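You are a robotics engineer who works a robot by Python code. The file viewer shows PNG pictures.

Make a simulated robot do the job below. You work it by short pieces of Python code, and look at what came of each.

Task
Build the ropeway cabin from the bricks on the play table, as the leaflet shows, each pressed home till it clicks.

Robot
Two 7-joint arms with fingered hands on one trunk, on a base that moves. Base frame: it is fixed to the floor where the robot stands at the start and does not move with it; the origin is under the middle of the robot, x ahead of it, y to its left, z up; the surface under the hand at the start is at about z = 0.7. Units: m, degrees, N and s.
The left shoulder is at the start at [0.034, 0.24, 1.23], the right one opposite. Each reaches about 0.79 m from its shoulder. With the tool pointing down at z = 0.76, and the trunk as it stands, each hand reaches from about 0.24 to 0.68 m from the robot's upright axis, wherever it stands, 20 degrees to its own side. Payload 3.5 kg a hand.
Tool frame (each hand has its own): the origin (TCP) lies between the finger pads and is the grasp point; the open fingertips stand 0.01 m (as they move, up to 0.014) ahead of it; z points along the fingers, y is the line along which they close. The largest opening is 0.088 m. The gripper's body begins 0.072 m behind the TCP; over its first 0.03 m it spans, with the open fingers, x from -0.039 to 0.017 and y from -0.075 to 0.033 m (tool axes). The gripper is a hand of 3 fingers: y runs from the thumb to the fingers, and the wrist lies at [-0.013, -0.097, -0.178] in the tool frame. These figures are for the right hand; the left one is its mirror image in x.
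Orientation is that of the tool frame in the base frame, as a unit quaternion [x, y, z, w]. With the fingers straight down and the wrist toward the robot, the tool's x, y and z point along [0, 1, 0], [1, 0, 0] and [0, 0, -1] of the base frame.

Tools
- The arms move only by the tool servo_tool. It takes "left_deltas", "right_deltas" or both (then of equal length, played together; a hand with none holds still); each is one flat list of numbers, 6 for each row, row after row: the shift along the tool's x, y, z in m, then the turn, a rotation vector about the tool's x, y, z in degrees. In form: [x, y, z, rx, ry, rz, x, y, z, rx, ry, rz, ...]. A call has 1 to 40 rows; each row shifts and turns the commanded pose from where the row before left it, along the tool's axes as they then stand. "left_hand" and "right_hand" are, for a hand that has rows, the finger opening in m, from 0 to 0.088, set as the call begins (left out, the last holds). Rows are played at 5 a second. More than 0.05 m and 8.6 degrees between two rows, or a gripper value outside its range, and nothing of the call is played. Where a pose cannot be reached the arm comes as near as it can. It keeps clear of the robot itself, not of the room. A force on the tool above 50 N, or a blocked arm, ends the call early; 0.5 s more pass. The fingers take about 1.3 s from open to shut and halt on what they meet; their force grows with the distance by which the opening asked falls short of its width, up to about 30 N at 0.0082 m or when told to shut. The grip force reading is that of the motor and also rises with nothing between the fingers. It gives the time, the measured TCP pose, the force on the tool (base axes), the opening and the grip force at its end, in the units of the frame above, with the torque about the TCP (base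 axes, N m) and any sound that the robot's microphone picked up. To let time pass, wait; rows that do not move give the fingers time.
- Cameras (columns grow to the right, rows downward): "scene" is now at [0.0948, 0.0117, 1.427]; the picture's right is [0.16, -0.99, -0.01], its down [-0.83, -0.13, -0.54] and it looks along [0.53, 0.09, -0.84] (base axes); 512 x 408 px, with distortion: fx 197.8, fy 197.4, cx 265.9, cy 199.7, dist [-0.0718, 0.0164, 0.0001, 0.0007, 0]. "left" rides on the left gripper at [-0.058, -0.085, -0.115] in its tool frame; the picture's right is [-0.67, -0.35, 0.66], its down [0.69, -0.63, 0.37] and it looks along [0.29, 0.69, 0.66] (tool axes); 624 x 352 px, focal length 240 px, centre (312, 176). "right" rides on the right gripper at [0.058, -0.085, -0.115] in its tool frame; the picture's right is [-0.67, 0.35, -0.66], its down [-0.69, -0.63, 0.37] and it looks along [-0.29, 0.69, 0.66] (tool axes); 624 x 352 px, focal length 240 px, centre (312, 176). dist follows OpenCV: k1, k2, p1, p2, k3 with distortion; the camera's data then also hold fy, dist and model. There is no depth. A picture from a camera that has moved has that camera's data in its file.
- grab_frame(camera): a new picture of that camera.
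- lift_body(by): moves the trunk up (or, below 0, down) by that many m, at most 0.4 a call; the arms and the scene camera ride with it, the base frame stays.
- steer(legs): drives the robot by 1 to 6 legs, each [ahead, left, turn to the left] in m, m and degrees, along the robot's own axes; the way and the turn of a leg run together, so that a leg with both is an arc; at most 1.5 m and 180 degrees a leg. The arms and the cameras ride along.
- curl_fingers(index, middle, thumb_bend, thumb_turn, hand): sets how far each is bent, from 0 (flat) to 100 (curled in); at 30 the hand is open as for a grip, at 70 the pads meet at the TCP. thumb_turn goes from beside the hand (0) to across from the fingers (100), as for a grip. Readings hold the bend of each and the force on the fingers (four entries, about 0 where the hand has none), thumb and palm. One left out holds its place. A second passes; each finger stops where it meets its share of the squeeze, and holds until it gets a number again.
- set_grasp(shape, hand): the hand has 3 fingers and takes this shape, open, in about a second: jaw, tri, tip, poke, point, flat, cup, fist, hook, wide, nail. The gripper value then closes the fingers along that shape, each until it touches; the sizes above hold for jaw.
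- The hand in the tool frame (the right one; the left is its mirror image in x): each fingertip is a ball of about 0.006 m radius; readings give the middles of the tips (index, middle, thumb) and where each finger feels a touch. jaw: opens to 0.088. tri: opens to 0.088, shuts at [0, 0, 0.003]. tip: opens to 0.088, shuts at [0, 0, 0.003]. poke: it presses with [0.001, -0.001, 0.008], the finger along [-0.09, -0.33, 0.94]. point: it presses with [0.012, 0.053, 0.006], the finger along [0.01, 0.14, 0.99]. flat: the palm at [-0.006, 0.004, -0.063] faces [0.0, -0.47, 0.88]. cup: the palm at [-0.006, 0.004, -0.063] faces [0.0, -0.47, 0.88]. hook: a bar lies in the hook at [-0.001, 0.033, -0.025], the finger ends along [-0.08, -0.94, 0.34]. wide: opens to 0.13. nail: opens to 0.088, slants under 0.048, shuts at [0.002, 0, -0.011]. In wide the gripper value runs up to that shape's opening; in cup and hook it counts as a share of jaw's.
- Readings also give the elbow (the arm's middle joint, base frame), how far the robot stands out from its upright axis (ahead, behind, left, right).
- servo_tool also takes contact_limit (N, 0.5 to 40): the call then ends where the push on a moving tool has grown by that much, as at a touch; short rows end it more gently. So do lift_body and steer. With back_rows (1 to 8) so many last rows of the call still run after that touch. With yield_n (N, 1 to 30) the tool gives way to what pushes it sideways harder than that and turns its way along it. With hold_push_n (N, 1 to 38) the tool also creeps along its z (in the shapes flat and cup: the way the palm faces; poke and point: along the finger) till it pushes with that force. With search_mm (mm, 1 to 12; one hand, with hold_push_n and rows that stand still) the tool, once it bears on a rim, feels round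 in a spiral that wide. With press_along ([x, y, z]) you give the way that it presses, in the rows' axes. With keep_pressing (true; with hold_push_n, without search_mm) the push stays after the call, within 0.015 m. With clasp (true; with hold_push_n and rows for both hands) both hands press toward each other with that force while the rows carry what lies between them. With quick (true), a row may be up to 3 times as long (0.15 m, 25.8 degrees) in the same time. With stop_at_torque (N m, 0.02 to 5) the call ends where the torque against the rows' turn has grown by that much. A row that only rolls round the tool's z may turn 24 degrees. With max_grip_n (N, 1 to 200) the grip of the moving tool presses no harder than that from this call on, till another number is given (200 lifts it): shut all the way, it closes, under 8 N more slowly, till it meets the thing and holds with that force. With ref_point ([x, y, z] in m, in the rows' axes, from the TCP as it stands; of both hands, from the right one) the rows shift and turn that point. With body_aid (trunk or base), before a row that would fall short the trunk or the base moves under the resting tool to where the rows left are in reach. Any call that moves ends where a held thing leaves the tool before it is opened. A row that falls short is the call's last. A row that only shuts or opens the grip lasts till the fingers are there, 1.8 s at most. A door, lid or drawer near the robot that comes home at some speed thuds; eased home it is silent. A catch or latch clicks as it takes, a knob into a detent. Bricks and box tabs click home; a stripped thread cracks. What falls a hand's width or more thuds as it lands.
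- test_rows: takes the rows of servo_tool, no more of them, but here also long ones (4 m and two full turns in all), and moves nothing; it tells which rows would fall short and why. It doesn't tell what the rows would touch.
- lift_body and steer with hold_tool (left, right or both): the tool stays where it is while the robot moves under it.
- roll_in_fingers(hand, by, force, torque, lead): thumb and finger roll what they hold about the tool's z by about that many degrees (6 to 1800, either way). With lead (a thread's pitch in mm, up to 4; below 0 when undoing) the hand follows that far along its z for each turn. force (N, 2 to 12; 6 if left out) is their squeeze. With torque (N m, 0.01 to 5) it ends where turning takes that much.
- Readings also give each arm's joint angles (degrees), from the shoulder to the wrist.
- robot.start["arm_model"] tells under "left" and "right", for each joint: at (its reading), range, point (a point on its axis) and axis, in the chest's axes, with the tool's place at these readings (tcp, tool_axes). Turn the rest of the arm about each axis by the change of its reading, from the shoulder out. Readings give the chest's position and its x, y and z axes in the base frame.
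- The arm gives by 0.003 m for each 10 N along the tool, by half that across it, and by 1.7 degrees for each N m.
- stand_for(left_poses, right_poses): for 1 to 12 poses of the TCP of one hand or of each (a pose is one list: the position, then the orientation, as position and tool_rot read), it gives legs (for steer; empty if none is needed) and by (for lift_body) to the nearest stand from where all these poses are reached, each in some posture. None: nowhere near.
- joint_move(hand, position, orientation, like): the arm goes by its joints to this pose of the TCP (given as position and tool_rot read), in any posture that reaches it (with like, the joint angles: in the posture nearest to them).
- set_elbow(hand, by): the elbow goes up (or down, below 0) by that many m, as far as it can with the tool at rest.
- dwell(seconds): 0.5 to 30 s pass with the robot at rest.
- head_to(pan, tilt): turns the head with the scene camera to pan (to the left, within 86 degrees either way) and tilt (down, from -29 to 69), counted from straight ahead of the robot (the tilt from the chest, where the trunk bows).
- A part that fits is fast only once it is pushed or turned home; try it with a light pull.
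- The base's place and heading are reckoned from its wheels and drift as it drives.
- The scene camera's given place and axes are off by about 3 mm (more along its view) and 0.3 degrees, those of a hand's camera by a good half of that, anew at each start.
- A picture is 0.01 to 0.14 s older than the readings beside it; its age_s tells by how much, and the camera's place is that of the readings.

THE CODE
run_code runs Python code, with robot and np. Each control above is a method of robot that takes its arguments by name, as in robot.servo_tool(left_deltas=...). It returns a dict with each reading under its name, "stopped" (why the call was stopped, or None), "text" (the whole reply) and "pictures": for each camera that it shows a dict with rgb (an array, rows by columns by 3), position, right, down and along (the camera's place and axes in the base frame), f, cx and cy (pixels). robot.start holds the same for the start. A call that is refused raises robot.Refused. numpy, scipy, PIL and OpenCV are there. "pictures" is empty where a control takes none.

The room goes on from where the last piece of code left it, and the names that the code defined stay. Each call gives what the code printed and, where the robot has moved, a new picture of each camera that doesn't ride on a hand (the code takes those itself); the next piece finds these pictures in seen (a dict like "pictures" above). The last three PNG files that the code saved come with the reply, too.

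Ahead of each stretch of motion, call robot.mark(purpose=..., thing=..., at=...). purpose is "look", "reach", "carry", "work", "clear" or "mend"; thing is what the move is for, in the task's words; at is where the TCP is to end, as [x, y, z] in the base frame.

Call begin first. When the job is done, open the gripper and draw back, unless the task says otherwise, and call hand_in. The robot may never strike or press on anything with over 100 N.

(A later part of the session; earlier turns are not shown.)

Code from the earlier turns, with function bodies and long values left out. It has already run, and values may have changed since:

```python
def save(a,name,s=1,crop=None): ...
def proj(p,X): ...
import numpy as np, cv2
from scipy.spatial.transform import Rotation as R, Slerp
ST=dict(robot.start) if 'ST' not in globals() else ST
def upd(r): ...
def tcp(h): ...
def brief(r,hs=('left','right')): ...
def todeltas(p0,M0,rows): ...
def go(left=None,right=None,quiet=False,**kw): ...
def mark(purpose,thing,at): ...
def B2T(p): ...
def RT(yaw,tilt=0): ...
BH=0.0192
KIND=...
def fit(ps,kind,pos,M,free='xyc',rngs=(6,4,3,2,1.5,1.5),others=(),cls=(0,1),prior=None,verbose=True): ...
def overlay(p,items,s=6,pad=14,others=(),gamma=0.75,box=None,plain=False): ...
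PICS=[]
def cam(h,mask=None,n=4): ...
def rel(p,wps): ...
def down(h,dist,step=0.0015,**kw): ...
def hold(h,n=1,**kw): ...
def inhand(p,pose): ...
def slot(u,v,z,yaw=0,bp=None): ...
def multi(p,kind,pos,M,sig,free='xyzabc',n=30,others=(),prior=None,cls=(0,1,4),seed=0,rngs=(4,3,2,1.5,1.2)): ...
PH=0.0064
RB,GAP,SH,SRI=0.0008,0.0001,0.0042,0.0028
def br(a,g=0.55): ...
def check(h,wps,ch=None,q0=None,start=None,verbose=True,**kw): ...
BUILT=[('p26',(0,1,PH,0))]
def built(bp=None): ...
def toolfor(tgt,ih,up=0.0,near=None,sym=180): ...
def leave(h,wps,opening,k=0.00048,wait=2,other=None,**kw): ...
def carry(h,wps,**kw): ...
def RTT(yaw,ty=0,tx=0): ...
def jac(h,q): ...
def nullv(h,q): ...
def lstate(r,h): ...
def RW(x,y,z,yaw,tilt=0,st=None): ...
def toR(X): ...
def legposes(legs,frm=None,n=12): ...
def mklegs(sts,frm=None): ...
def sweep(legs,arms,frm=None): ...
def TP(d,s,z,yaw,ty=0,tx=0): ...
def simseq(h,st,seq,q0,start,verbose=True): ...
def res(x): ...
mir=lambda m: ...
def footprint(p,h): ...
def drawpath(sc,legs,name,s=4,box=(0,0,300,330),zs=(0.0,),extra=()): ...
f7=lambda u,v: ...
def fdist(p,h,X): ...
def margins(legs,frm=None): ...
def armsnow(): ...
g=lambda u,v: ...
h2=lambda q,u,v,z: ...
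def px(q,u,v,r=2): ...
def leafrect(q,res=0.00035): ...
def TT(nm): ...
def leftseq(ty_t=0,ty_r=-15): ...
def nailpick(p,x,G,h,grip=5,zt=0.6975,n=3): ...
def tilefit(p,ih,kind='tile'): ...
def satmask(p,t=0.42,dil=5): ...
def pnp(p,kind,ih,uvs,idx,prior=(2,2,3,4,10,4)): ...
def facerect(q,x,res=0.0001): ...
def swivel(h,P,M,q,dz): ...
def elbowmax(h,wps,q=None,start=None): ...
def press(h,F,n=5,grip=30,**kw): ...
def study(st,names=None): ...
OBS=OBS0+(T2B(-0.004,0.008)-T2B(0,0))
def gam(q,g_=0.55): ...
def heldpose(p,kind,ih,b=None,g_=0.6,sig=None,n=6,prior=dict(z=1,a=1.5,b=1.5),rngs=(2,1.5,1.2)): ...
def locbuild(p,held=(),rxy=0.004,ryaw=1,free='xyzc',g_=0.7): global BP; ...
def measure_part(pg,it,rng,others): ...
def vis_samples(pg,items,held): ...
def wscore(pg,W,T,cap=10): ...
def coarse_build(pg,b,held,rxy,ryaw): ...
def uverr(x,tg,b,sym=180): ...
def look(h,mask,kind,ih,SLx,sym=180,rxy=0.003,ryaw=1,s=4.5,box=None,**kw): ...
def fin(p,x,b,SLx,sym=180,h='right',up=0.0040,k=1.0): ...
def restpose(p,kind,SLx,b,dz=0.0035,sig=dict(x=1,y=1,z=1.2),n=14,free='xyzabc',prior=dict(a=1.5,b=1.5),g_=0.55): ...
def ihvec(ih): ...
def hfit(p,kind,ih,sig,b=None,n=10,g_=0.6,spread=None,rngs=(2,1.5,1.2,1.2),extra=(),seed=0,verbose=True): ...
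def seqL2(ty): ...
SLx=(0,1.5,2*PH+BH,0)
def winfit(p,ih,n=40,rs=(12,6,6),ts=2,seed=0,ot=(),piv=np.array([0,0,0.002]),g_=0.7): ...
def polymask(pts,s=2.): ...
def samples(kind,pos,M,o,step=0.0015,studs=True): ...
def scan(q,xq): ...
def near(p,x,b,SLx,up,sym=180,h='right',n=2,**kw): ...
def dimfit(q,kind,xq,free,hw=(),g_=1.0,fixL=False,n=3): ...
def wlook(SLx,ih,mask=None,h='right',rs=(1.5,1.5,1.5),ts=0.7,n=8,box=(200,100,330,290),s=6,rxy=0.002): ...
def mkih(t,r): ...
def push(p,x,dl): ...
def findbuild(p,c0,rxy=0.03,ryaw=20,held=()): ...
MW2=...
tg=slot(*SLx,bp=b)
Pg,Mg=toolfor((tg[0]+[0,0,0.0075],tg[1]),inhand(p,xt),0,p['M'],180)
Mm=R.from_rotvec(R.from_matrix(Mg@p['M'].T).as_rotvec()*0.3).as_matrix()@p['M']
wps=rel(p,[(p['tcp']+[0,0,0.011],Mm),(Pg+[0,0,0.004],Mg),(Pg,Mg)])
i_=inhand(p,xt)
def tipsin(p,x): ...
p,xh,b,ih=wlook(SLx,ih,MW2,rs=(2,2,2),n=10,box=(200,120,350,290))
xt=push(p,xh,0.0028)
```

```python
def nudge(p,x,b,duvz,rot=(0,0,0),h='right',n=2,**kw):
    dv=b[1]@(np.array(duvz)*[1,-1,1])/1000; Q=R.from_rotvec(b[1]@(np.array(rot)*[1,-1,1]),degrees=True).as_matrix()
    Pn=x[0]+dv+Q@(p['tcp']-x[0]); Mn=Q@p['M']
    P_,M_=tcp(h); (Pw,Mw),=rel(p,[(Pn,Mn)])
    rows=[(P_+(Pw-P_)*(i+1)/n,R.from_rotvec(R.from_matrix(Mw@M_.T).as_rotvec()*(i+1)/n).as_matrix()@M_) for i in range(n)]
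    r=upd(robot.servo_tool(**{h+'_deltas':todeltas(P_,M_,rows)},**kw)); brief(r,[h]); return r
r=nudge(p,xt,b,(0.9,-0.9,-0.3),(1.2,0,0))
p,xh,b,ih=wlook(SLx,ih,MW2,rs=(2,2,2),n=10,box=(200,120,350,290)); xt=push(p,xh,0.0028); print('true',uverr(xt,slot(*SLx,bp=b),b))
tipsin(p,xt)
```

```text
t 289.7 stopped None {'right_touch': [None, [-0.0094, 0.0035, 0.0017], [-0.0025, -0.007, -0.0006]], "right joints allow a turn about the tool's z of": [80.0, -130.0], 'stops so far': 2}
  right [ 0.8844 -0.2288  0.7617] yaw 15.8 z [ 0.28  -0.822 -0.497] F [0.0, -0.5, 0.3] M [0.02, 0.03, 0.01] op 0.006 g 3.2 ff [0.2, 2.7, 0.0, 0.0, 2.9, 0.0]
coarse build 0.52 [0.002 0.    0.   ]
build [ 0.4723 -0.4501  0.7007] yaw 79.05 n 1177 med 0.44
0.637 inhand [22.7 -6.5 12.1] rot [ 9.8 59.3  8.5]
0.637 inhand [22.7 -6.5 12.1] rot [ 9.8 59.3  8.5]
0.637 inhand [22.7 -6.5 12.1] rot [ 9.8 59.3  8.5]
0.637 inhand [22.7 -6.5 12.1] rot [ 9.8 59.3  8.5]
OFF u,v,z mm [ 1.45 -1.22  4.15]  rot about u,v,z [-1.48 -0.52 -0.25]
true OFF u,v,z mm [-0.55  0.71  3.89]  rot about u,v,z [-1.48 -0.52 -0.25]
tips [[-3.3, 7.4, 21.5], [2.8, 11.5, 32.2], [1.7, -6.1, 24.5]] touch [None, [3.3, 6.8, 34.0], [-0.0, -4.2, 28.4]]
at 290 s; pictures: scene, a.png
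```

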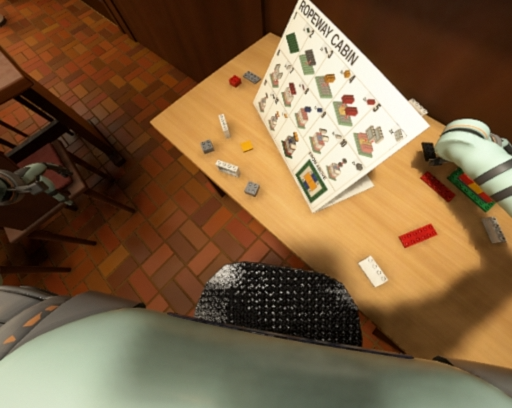

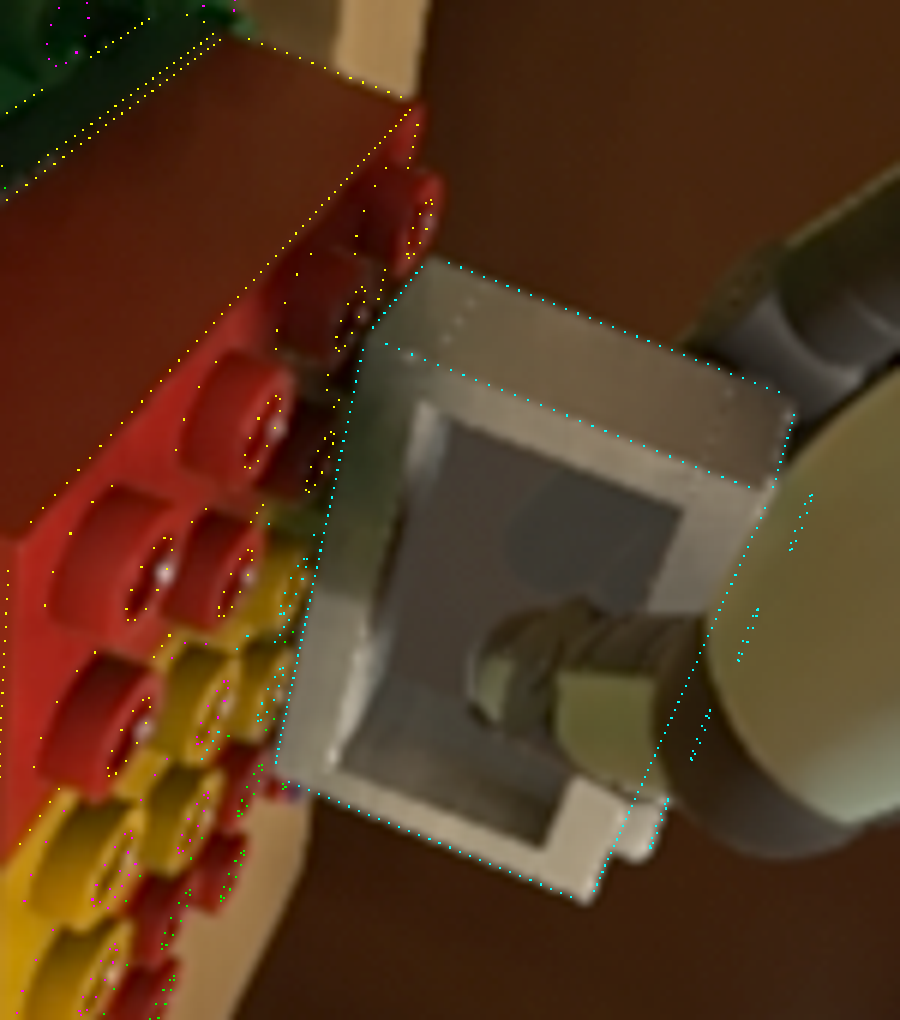

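```python
r=hold('right',1,right_hand=0.013)
print(ST['right_fingertips'],ST['right_finger forces'],ST.get('right_touch'))
p,xh,b,ih=wlook(SLx,ih,MW2,rs=(3,2,2),n=10,box=(200,120,350,290)); xt=push(p,xh,0.002); print('true',uverr(xt,slot(*SLx,bp=b),b))
p['st']['right_touch']=[]; tipsin(p,xt)
```

```text
t 290.9 stopped None {'left_mean force': [-0.05, -0.21, 0.22], 'right_mean force': [0.22, -0.11, 0.47], "right joints allow a turn about the tool's z of": [80.0, -130.0], 'stops so far': 2}
  right [ 0.8844 -0.2287  0.7615] yaw 15.9 z [ 0.281 -0.821 -0.497] F [0.7, 0.4, -0.1] M [-0.01, 0.01, -0.01] op 0.0135 g 0.1 ff [0.0, 0.1, 0.1, 0.0, 0.0, 0.1]
[[0.0056, 0.0104, 0.0032], [-0.0081, 0.0119, 0.0029], [-0.0003, -0.0141, 0.0023]] [0.0, 0.1, 0.1, 0.0, 0.0, 0.1] [None, [-0.0094, 0.0035, 0.0017], [-0.0025, -0.007, -0.0006]]
coarse build 0.54 [ 0.001 -0.001  0.   ]
build [ 0.4723 -0.4502  0.7008] yaw 79.00 n 1177 med 0.43
0.62 inhand [22.4 -6.9 11.8] rot [10.  59.2  8.3]
0.62 inhand [22.4 -6.9 11.8] rot [10.  59.2  8.3]
0.62 inhand [22.4 -6.9 11.8] rot [10.  59.2  8.3]
0.62 inhand [22.4 -6.9 11.8] rot [10.  59.2  8.3]
OFF u,v,z mm [ 1.7  -1.53  4.21]  rot about u,v,z [-0.92 -0.49 -0.06]
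true OFF u,v,z mm [ 0.27 -0.15  4.02]  rot about u,v,z [-0.92 -0.49 -0.06]
tips [[-3.8, 14.2, 20.3], [2.5, 16.1, 32.4], [3.3, -9.8, 24.0]] touch []
at 291 s; pictures: scene, a.png
```

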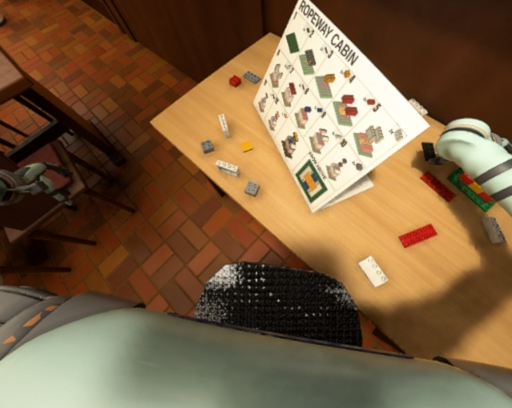

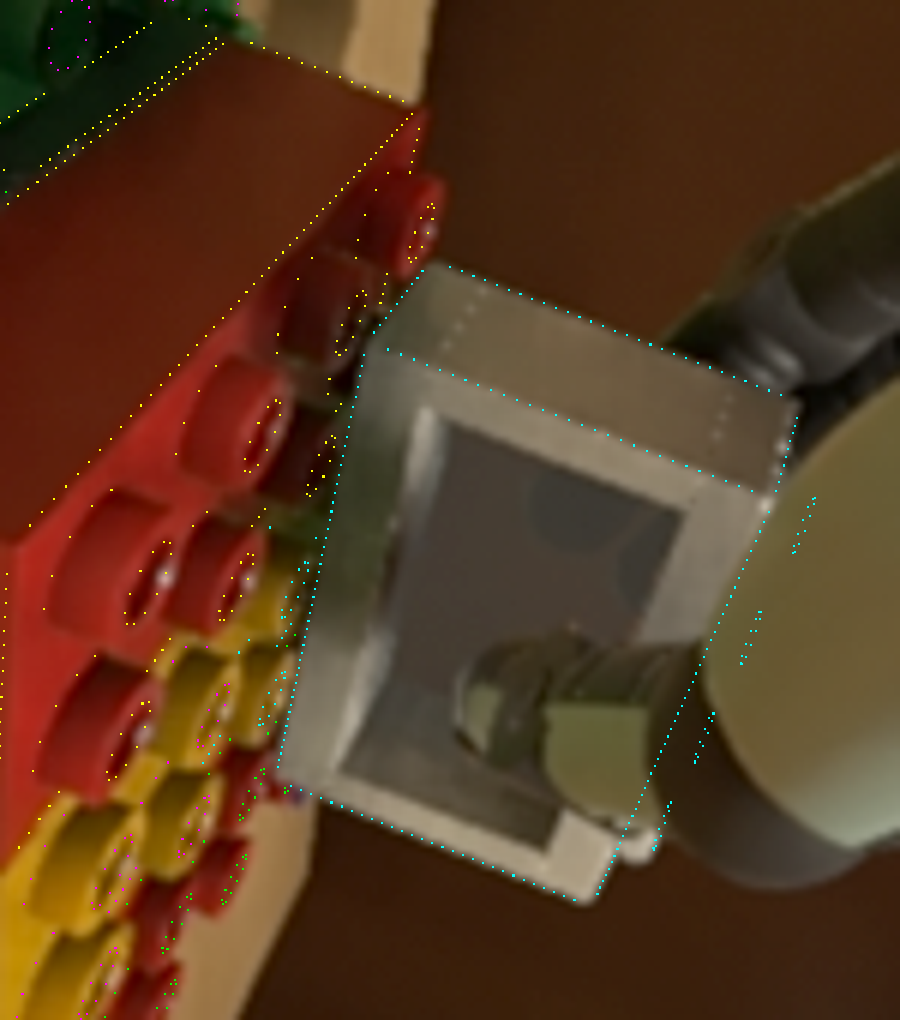

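```python
for i in (10,11,12,13,23,24,25):
    q=PICS[i]; s_=q['st']; print(i,B2T(q['tcp']).round(4),R.from_matrix(RT(0).T@q['M']).as_rotvec(degrees=True).round(1),'Ftool',(q['M'].T@s_['right_ft_force']).round(1),s_['right_fingertips'],s_['right_bend'],s_['right_finger forces'],s_.get('right_touch'))
save(br(PICS[23]['rgb'],0.7),'a.png',2); save(br(PICS[24]['rgb'],0.7),'b.png',2)
pA,xA,bA=p,xh,b
```

```text
10 [ 0.5225 -0.4674  0.7415] [0.  0.2 2.2] Ftool [ 0.3  0.6 -0.5] [[0.0015, 0.0051, 0.0045], [-0.0078, -0.0031, -0.037], [0.0091, 0.0011, -0.0319]] [66.0, 91.0, 100.0, 94.0] [0.1, 0.0, 0.0, 0.0, 0.1, 0.0] [[0.0008, 0.0149, -0.0056], None, [-0.002, -0.0164, -0.0049]]
11 [ 0.5183 -0.4665  0.7235] [-0.7  0.1  2.3] Ftool [ -0.3   6.2 -20.6] [[0.0018, -0.0025, 0.0027], [-0.0088, -0.0032, -0.0402], [0.0049, -0.0028, -0.0349]] [71.0, 93.0, 100.0, 100.0] [20.6, 0.0, 0.0, 0.0, 0.1, 0.0] [[0.005, 0.0006, 0.0075], None, None]
12 [ 0.5187 -0.4672  0.7214] [-1.1  0.1  2.2] Ftool [ -1.6   4.4 -33.1] [[0.0024, -0.0012, 0.0015], [-0.0088, -0.0032, -0.0402], [0.0049, -0.0028, -0.0349]] [71.0, 93.0, 100.0, 100.0] [33.9, 0.1, 0.0, 0.0, 0.1, 0.0] [[0.0041, 0.0017, 0.0071], None, None]
13 [ 0.5112 -0.478   0.7457] [ 0.9 -0.4 -4.8] Ftool [ 1.2 -0.1  0.2] [[0.0016, 0.0011, 0.0033], [-0.0088, -0.0032, -0.0402], [0.0049, -0.0028, -0.0349]] [71.0, 93.0, 100.0, 100.0] [0.0, 0.1, 0.0, 0.0, 0.0, 0.0] [[0.0041, 0.0017, 0.0071], None, None]
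23 [ 0.4903 -0.4698  0.741 ] [-0.1  0.2  1.1] Ftool [-0.5  0.6 -0.3] [[0.0014, 0.006, 0.0045], [-0.0086, -0.0029, -0.0354], [0.0105, 0.0028, -0.0335]] [66.0, 90.0, 100.0, 93.0] [0.0, 0.1, 0.0, 0.0, 0.0, 0.1] [[0.0014, 0.0162, -0.0059], None, [-0.0015, -0.0176, -0.0045]]
24 [ 0.4945 -0.4689  0.7209] [-0.5 -0.2  1.1] Ftool [ -9.1   3.7 -33.1] [[0.0016, -0.0027, 0.001], [-0.0085, -0.0034, -0.0387], [0.0054, -0.0033, -0.034]] [72.0, 92.0, 100.0, 100.0] [33.2, 0.0, 0.0, 0.0, 0.1, 0.0] [[0.0049, 0.001, 0.0068], None, None]
25 [ 0.4924 -0.4701  0.7849] [ 0.2 -0.3  1.2] Ftool [-0.6  0.3 -0.3] [[0.0043, 0.0484, 0.0029], [-0.0088, 0.0451, 0.0035], [-0.0005, -0.0463, 0.002]] [32.0, 35.0, 32.0, 97.0] [0.0, 0.0, 0.0, 0.1, 0.1, 0.1] [[0.0049, 0.001, 0.0068], None, None]
at 291 s; pictures: a.png, b.png
```

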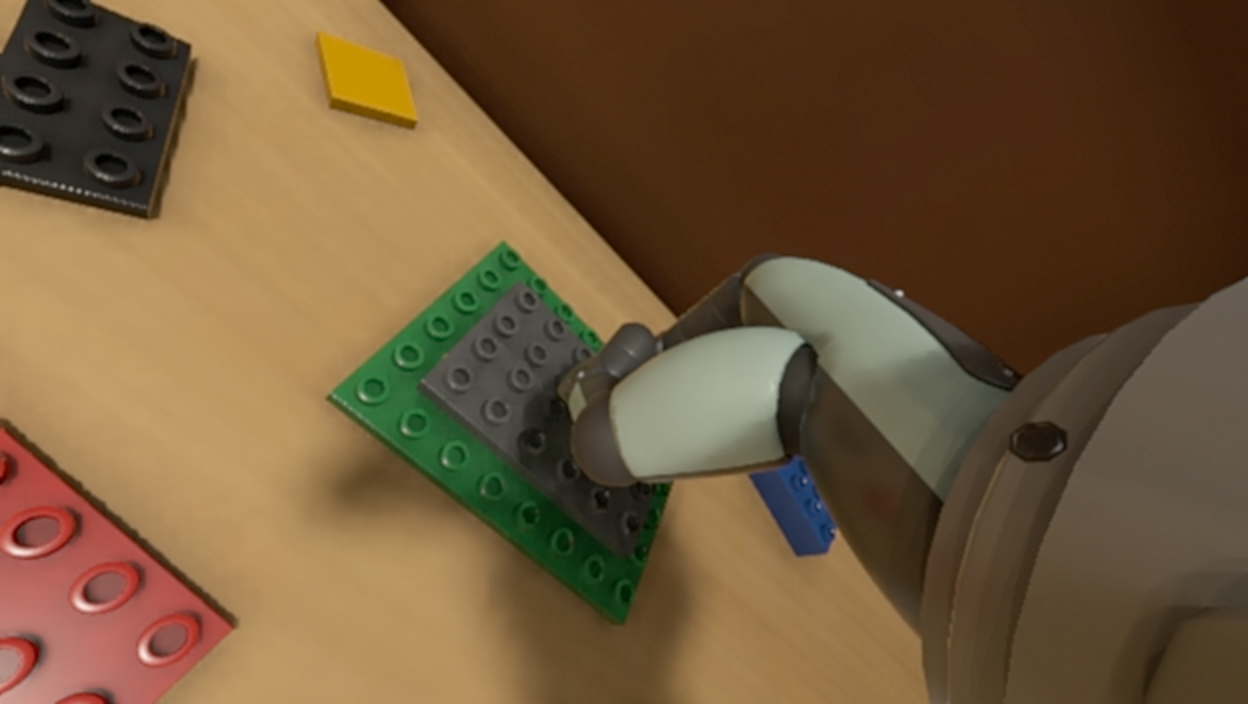

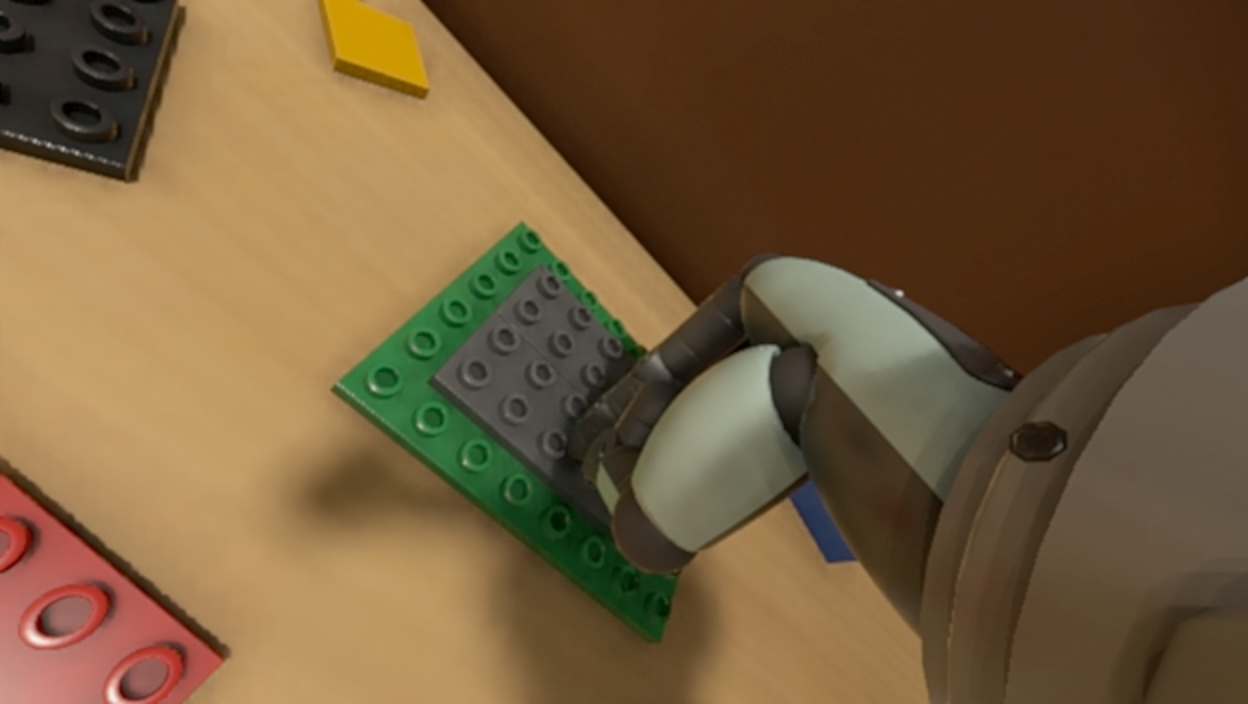

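```python
dF=np.array([-0.09,-0.33,0.94]); dF/=np.linalg.norm(dF)
ax=np.cross(dF,[0,0,1.]); QF=R.from_rotvec(ax/np.linalg.norm(ax)*np.arccos(dF[2])).as_matrix()
TIP=np.array([0.0016,0.0005,0.003])
def pokepose(pt,yaw,up=0.0):
    M=RT(yaw)@QF; return np.array(pt)+[0,0,0.006+up]-M@TIP,M
top=slot(0,1.5,2*PH+3*BH+0.004+SH)[0]
Ph,Mh=pokepose(top,5,0.020)
P0,M0=tcp('right')
Mm=R.from_rotvec(R.from_matrix(Mh@M0.T).as_rotvec()*0.15).as_matrix()@M0
wps=[(P0+[0,0,0.030],M0),(P0+[0,0,0.046],Mm),(Ph,Mh)]
print(check('right',wps))
mark('work','window',pokepose(top,5,-0.004)[0])
r=leave('right',wps,0.034,wait=2,vmax=0.02,amax=0.008,blend=0.008)
r=upd(robot.set_grasp(shape='poke',hand='right')); brief(r,['right']); print(ST['right_fingertips'])
p=cam('right',None,6); save(br(p['rgb'],0.7),'b.png',2)
b=locbuild(p,[('win',*xA)],0.003,1,free='xyzabc')
save(overlay(p,[('win',*slot(0,1.5,2*PH+BH+0.004,bp=b)),('base',*b)]+built(b),5),'a.png')
```

```text
check right ikerr 0.0001 {'leaf': (0.133, 'fore'), 'table': (0.035, 'cam'), 'sill': (0.127, 'wr'), 'wall': (0.088, 'palm')} q [ -7.  87.   8. 111.  41. -52.  94.] elbow [ 0.158 -0.702  1.01 ]
(array([ -7.14800792,  86.82117501,   8.34577912, 111.13863013,
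        40.84275246, -52.05844483,  93.59132754]), np.float64(0.0001455585427383685), {'leaf': (0.133, 'fore'), 'table': (0.035, 'cam'), 'sill': (0.127, 'wr'), 'wall': (0.088, 'palm')})
t 294.7 stopped None {"right joints allow a turn about the tool's z of": [70.0, -330.0], 'stops so far': 2}
  right [ 0.8843 -0.2292  0.8069] yaw 19.3 z [ 0.281  0.193 -0.94 ] F [-0.2, 0.5, 1.2] M [-0.01, 0.01, -0.01] op 0.0345 g 0.1 ff [0.1, 0.1, 0.1, 0.0, 0.1, 0.0]
   err mm [ 2.   2.1 -0.2] n 15 [-7.3, 86.9, 9.0, 111.3, 41.6, -52.9, 93.2]
t 296.3 stopped None {'stops so far': 2}
  right [ 0.8842 -0.2293  0.8068] yaw 19.2 z [ 0.279  0.192 -0.941] F [0.5, 0.9, -0.2] M [0.02, 0.01, 0.0] op 0.0001 g 0.0 ff [0.1, 0.1, 0.1, 0.0, 0.0, 0.0]
[[0.0019, 0.0022, 0.0031], [-0.0065, -0.0021, -0.0357], [0.0121, 0.0023, -0.0319]]
coarse build 0.64 [-0.001  0.     0.   ]
build [ 0.4721 -0.4503  0.6975] yaw 78.84 n 856 med 0.24
at 296 s; pictures: scene, b.png, a.png
```

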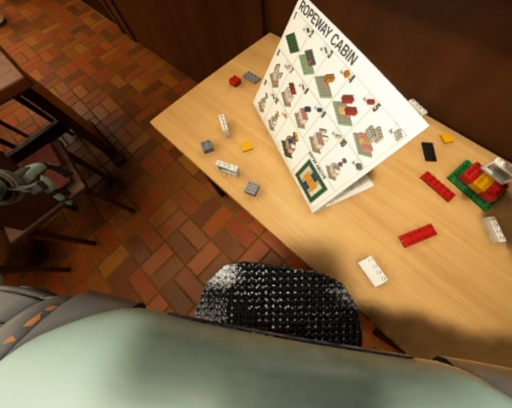

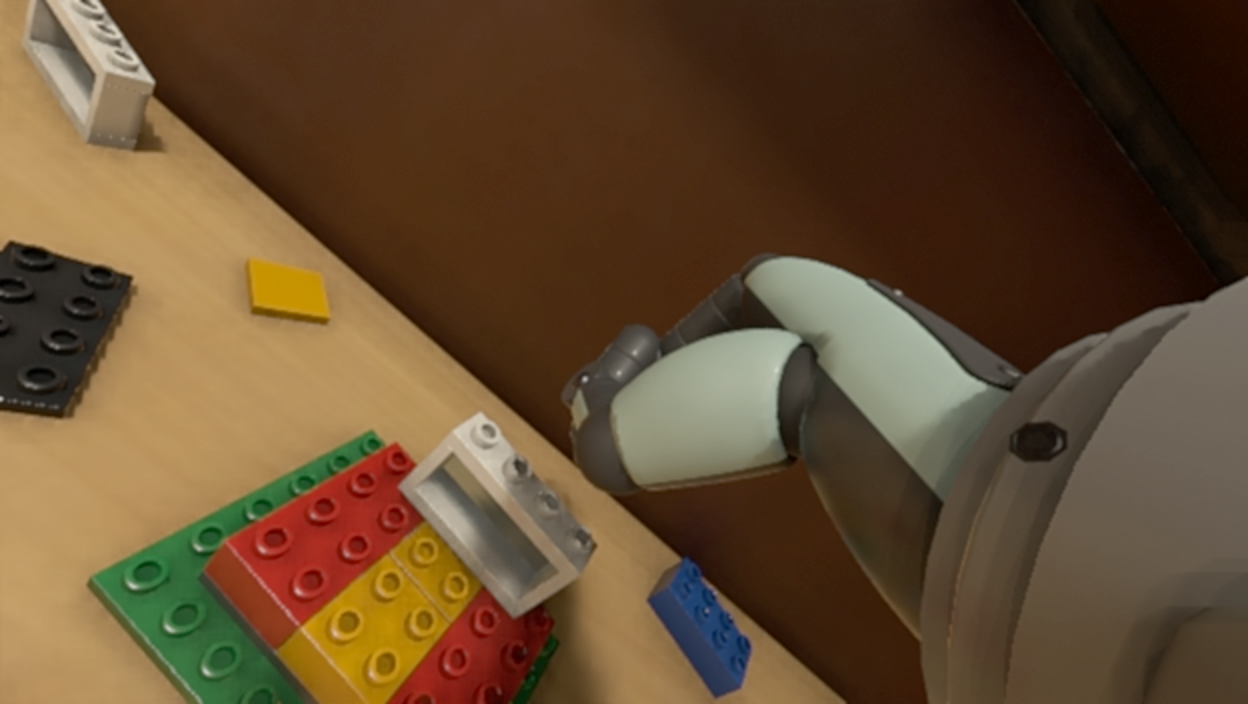

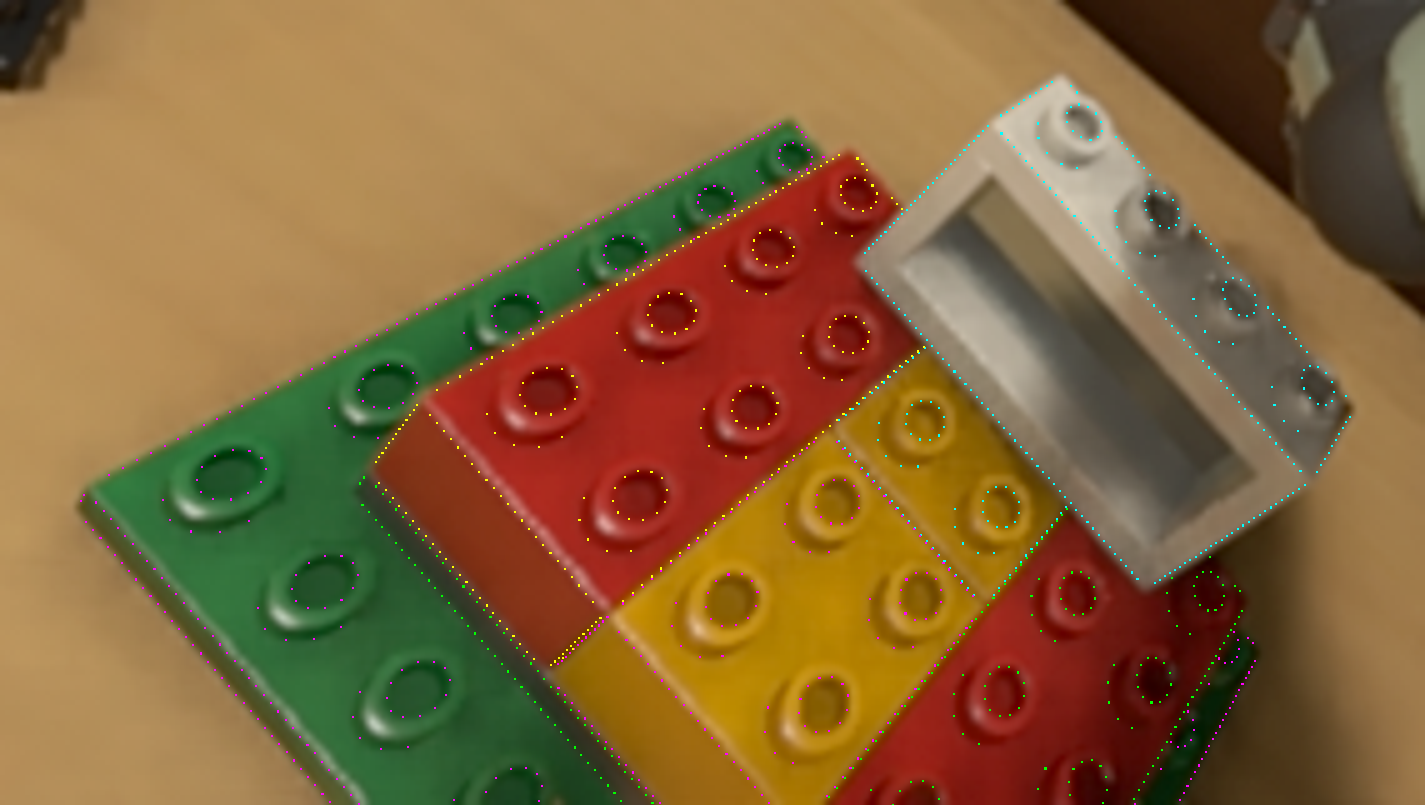

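```python
for g_ in (0.7,1.25):
  for dz in (0.004,):
    x_=fit(gam(p,g_),'win',*slot(0,1.5,2*PH+BH+dz,bp=b),free='xyc',rngs=(2,1.5,1.2),cls=(0,1,4),verbose=False); print(g_,dz,uverr(x_,slot(*SLx,bp=b),b))
    x_=fit(gam(p,g_),'win',*x_,free='xyzabc',rngs=(1.5,1.2),cls=(0,1,4),verbose=False); print('   free',uverr(x_,slot(*SLx,bp=b),b))
print(dimfit(p,'win',slot(0,1.5,2*PH+BH+0.004,bp=b),'xyc'))
```

```text
0.7 0.004 OFF u,v,z mm [-0.02 -0.67  4.  ]  rot about u,v,z [ 0.  -0.  -0.3]
   free OFF u,v,z mm [ 0.04 -1.57  5.08]  rot about u,v,z [ 0.18  0.03 -0.1 ]
1.25 0.004 OFF u,v,z mm [-0.04 -0.5   4.  ]  rot about u,v,z [ 0.   -0.   -0.25]
   free OFF u,v,z mm [ 0.05 -1.23  4.91]  rot about u,v,z [0.05 0.07 0.  ]
(array([64.18, 15.29, 39.51]), array([0.11, 0.2 , 0.13]), np.float64(0.16))
at 296 s; pictures: none, as the robot has not moved
```

```python
TIP=np.array([0.0017,0.0008,0.003])
top=slot(0,1.5,2*PH+3*BH+0.004+SH,bp=b)[0]
Pp,Mp=pokepose(top,5,0.0008)
r=go(right=rel(p,[(Pp+[0,0,0.008],Mp),(Pp,Mp)]),vmax=0.012,amax=0.006,blend=0.003)
print(ST['right_fingertips'])
r=press('right',6,4,grip=None)
print(ST['right_fingertips'],ST['right_finger forces'],ST.get('right_touch'))
p=cam('right',None,6)
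b=locbuild(p,[('win',*slot(0,1.5,2*PH+BH+0.004))],0.003,1,free='xyzabc')
x_=fit(gam(p,1.25),'win',*slot(0,1.5,2*PH+BH+0.004,bp=b),free='xyzabc',rngs=(3,2,1.5,1.2),cls=(0,1,4),verbose=False); print(uverr(x_,slot(*SLx,bp=b),b))
save(overlay(p,[('win',*x_),('base',*b)]+built(b),5,box=(150,130,350,330)),'a.png')
```

```text
t 297.5 stopped None {"right joints allow a turn about the tool's z of": [170.0, -300.0], 'stops so far': 2}
  right [ 0.88   -0.2315  0.7875] yaw 19.5 z [ 0.276  0.204 -0.939] F [0.6, 0.3, 0.0] M [0.01, 0.01, 0.0] op 0.0001 g 0.1 ff [0.0, 0.0, 0.0, 0.1, 0.0, 0.0]
   err mm [-1.2 -1.1  0.3] deg [ 0.21 -0.01  0.21] q [-6.2, 83.5, 6.6, 111.1, 37.9, -51.7, 93.0] n 4
[[0.0023, 0.0007, 0.0028], [-0.0068, -0.0037, -0.0384], [0.0051, -0.0033, -0.0341]]
t 298.8 stopped None {'left_mean force': [0.23, 0.1, 0.12], 'right_mean force': [0.15, -0.27, 3.54], 'right_touch': [[0.0044, 0.0051, 0.0104], None, None], "right joints allow a turn about the tool's z of": [170.0, -300.0], 'stops so far': 2}
  right [ 0.8791 -0.2322  0.7846] yaw 19.5 z [ 0.277  0.206 -0.939] F [0.5, -0.5, 4.8] M [0.03, -0.05, -0.02] op 0.0001 g 0.0 ff [4.9, 0.0, 0.0, 0.0, 0.0, 0.0]
HEARD None
[[0.0005, 0.0026, 0.0029], [-0.0068, -0.0037, -0.0384], [0.0051, -0.0033, -0.0341]] [4.9, 0.0, 0.0, 0.0, 0.0, 0.0] [[0.0044, 0.0051, 0.0104], None, None]
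coarse build 0.63 [0. 0. 0.]
build [ 0.4726 -0.45    0.6997] yaw 78.79 n 954 med 0.22
OFF u,v,z mm [ 0.11 -1.25  4.  ]  rot about u,v,z [ 3.35 -0.7  -0.01]
at 299 s; pictures: scene, a.png
```

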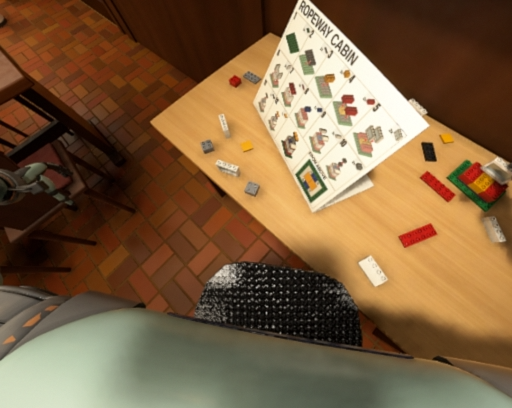

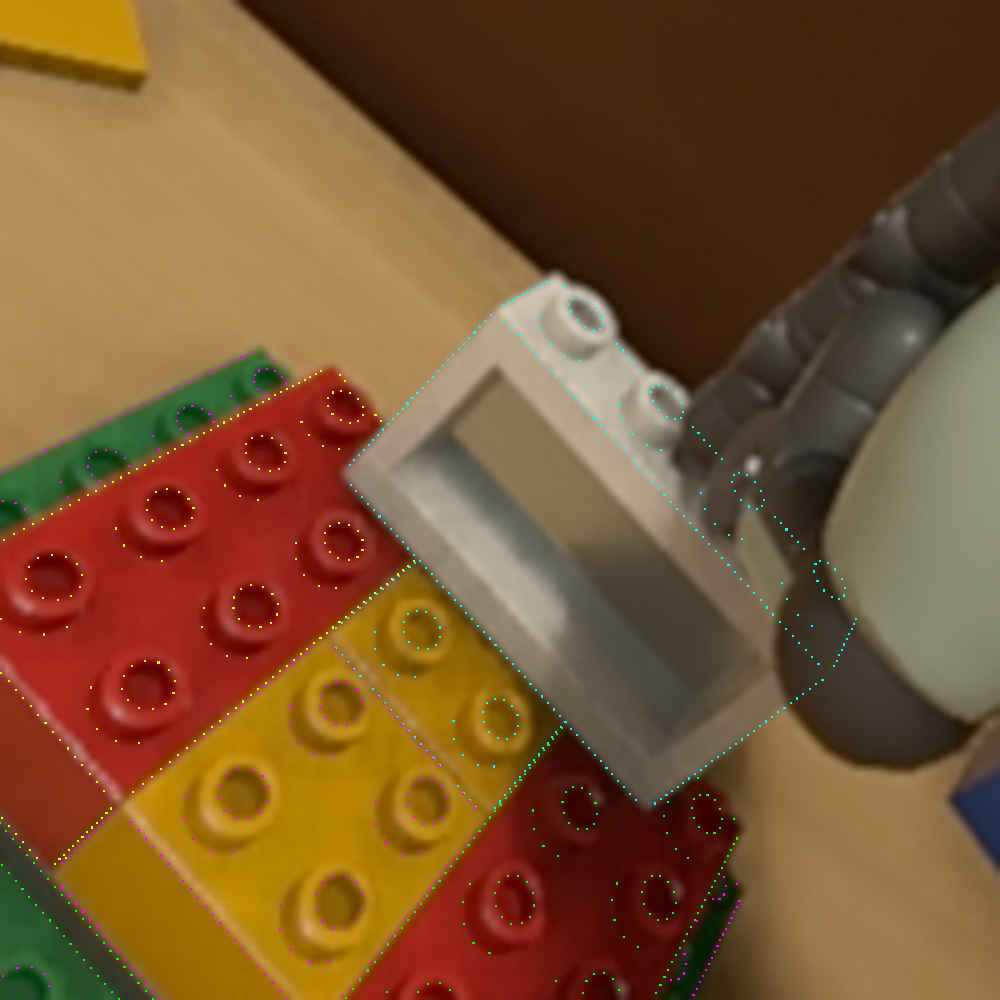

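```python
def pshift(h,F,duv,b,n=3,k=1,**kw):
    P,M=tcp(h); v=M.T@np.array([0,0,-1.0]); dv=M.T@(b[1]@np.array([duv[0],-duv[1],0])/1000)/k
    rows=[float(t) for t in list(dv)+[0,0,0]]*k+[0.]*6*(n-k)
    r=upd(robot.servo_tool(**{h+'_deltas':rows},hold_push_n=F,press_along=[float(t) for t in v],**kw)); brief(r,[h]); print('HEARD',r.get('heard'),ST[h+'_fingertips'][0]); return r
MPK=polymask([(560,385),(580,360),(620,322),(660,335),(740,258),(780,250),(1248,250),(1248,704),(900,704),(800,490),(680,570),(640,570),(605,540),(595,490),(565,455)])
def plook(SLx,dz,kind='win',box=(150,130,350,330),sym=180):
    p=cam('right',MPK,6); u,v,z,yaw=SLx
    b=locbuild(p,[(kind,*slot(u,v,z+dz,yaw))],0.003,1,free='xyzabc')
    x_=multi(gam(p,1.25),kind,*slot(u,v,z+dz,yaw,bp=b),dict(x=0.7,y=0.7,z=1.2,a=1.5,b=1.5),n=6,rngs=(3,2,1.5,1.2),others=built(b)); print(uverr(x_,slot(*SLx,bp=b),b,sym))
    save(overlay(p,[(kind,*x_),('base',*b)]+built(b),5,box=box),'a.png'); return p,x_,b
r=pshift('right',10,(0.3,-2.8),b,n=3)
p,x_,b=plook(SLx,0.003)
```

```text
t 299.9 stopped None {'left_mean force': [0.5, -0.05, 0.14], 'right_mean force': [0.13, 0.03, 7.2], 'right_touch': [[0.0043, 0.0007, 0.0079], None, None], "right joints allow a turn about the tool's z of": [170.0, -300.0], 'stops so far': 2}
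  right [ 0.8773 -0.2306  0.7835] yaw 19.5 z [ 0.278  0.207 -0.938] F [0.6, 0.3, 7.3] M [0.05, 0.01, 0.0] op 0.0001 g 0.2 ff [7.7, 0.0, 0.0, 0.0, 0.0, 0.0]
HEARD None [0.0017, -0.0019, 0.0021]
coarse build 0.62 [-0.001 -0.001  0.   ]
build [ 0.472  -0.4506  0.6998] yaw 78.88 n 972 med 0.23
win scores [0.673, 0.552, 0.545, 0.537, 0.537, 0.483]
win pos [ 0.8814 -0.2295  0.7354] yaw 94.46 up [-0.138  0.015] moved [0. 0. 0.] n 147 med 0.13 in 0.97
OFF u,v,z mm [ 0.21 -1.38  3.54]  rot about u,v,z [-7.78 -1.49  0.33]
at 300 s; pictures: scene, a.png
```

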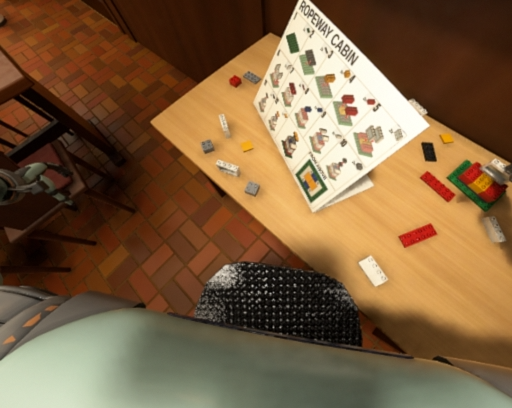

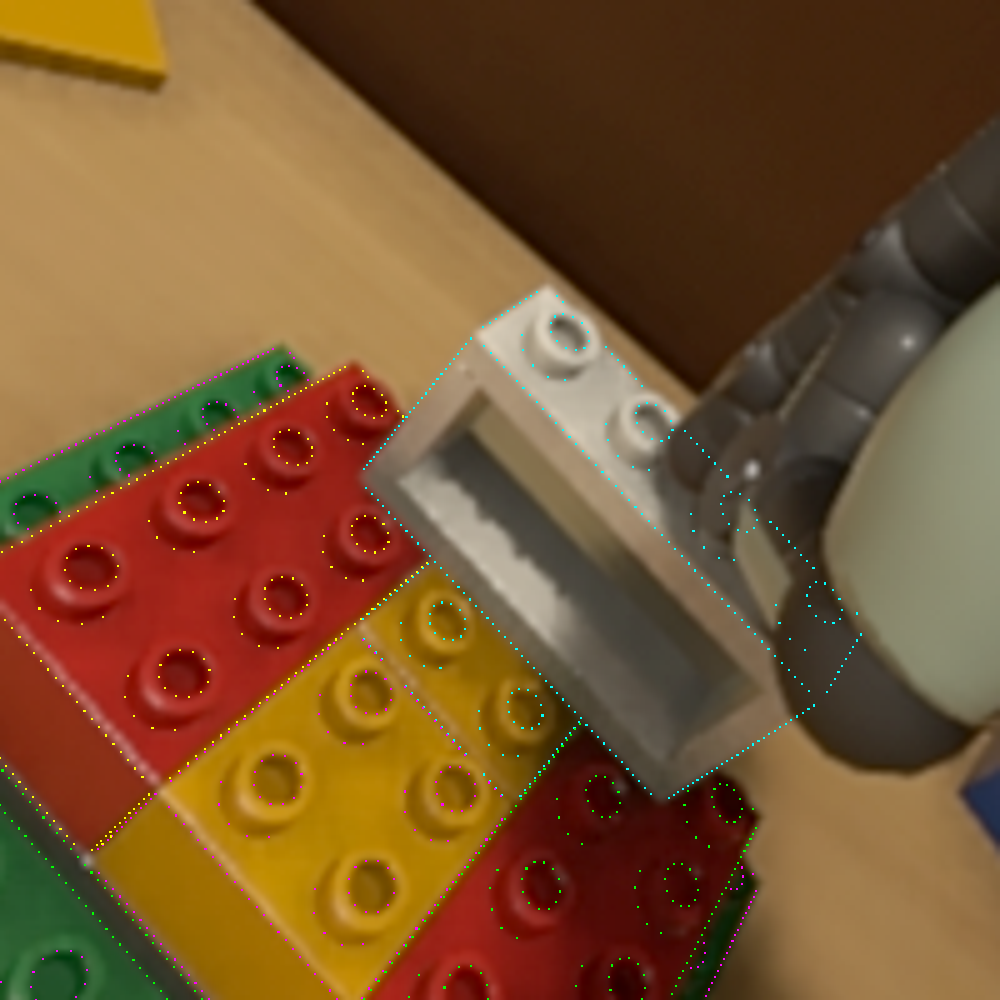

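```python
r=pshift('right',9,(0.3,4.2),b,n=2)
r=press('right',22,5,grip=None)
print(ST['right_fingertips'])
p,x_,b=plook(SLx,0.001)
```

```text
t 300.7 stopped None {'right_touch': [[0.0044, 0.0023, 0.0087], None, None], "right joints allow a turn about the tool's z of": [170.0, -300.0], 'stops so far': 2}
  right [ 0.8821 -0.2305  0.7824] yaw 19.4 z [ 0.278  0.207 -0.938] F [0.7, 1.3, 5.6] M [0.05, 0.0, 0.03] op 0.0001 g 0.0 ff [5.6, 0.0, 0.0, 0.0, 0.1, 0.1]
HEARD None [0.0025, -0.0012, 0.0019]
t 302.2 stopped None {'left_mean force': [0.14, -0.02, 0.05], 'right_mean force': [-0.48, -4.24, 18.19], 'right_touch': [[0.004, 0.0041, 0.0088], None, None], "right joints allow a turn about the tool's z of": [170.0, -300.0], 'heard': 'click', 'stops so far': 2}
  right [ 0.879  -0.2323  0.7805] yaw 19.4 z [ 0.286  0.209 -0.935] F [-1.6, -5.4, 23.0] M [0.15, -0.09, 0.01] op 0.0001 g 0.1 ff [22.4, 0.1, 0.1, 0.0, 0.1, 0.1]
HEARD click
[[0.0026, 0.002, 0.0031], [-0.0068, -0.0037, -0.0384], [0.0051, -0.0033, -0.0341]]
coarse build 0.64 [0.001 0.001 0.   ]
build [ 0.4735 -0.45    0.6998] yaw 78.78 n 950 med 0.22
win scores [0.671, 0.671, 0.671, 0.671, 0.671, 0.59]
win pos [ 0.8827 -0.2286  0.733 ] yaw 94.34 up [0.017 0.001] moved [ 0. -0. -0.] n 136 med 0.13 in 0.99
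OFF u,v,z mm [ 0.12 -1.48  1.31]  rot about u,v,z [ 0.92 -0.08  0.2 ]
at 302 s; pictures: scene, a.png
```

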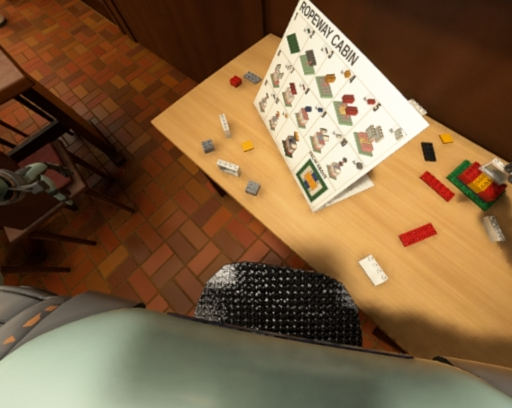

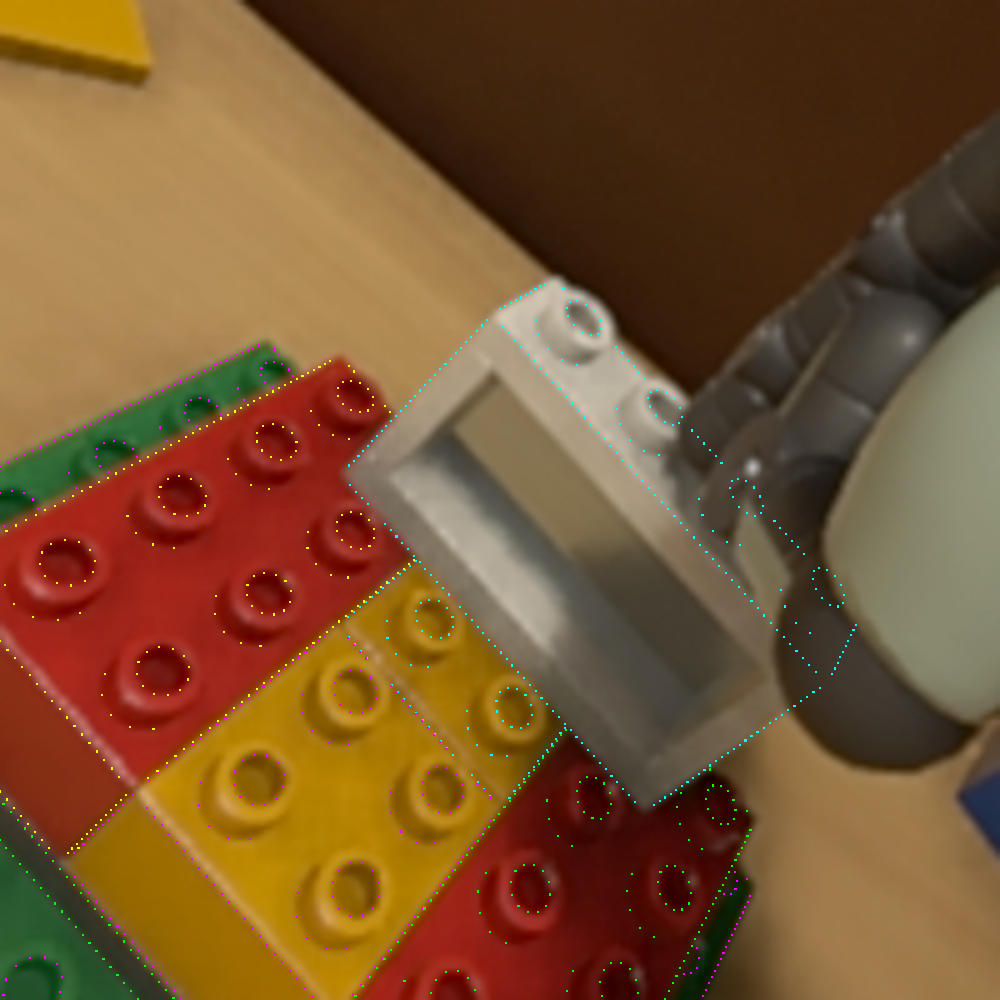

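```python
BUILT.append(('win',SLx))
print(KIND['win']['N'],KIND['win']['D'],KIND['win']['E'],KIND['win']['h'])
print(dimfit(p,'win',slot(*SLx,bp=b),''))
for i,q in enumerate(PICS[86:],86): print(i,q['st']['right_opening'],q['st']['right_shape'],end='; ')
q=PICS[87]; save(br(q['rgb'],0.55),'a.png',6,(255,110,455,290))
def bp_plane(q,uv,xt):
    d=np.array(q['along'])+(uv[0]-q['cx'])/q['f']*np.array(q['right'])+(uv[1]-q['cy'])/q['f']*np.array(q['down']); o=q['M'].T@(q['position']-q['tcp']); d=q['M'].T@d
    return ((o+d*(xt-o[0])/d[0])*1000).round(1)
print(proj(q,np.array(q['st']['right_fingertips'])@q['M'].T+q['tcp']))
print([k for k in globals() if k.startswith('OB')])
try: print({k:(np.array(v).shape) for k,v in OBS.items()}); L=np.array(OBS['leaf']); T_=np.array([B2T(v) for v in L]); print(T_.min(0),T_.max(0)); 
except Exception as e: print(e,type(OBS))
```

```text
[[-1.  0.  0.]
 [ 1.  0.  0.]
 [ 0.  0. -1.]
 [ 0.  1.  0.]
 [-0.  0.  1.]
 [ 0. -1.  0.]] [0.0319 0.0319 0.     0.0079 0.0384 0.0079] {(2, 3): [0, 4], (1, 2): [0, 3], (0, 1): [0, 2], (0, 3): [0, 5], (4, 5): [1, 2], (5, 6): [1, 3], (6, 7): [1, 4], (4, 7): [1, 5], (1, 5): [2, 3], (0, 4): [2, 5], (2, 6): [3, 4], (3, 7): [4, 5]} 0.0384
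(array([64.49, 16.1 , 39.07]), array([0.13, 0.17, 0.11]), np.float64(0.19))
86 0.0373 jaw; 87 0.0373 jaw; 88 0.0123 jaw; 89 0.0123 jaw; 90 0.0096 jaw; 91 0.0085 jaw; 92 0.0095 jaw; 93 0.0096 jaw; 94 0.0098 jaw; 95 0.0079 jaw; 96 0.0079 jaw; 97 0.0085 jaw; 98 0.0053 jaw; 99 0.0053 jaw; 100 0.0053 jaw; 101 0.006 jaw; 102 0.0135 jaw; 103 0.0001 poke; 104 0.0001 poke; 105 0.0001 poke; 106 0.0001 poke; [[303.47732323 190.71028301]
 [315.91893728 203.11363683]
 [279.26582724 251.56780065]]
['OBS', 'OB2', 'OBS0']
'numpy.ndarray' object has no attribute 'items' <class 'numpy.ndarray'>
at 302 s; pictures: a.png
```

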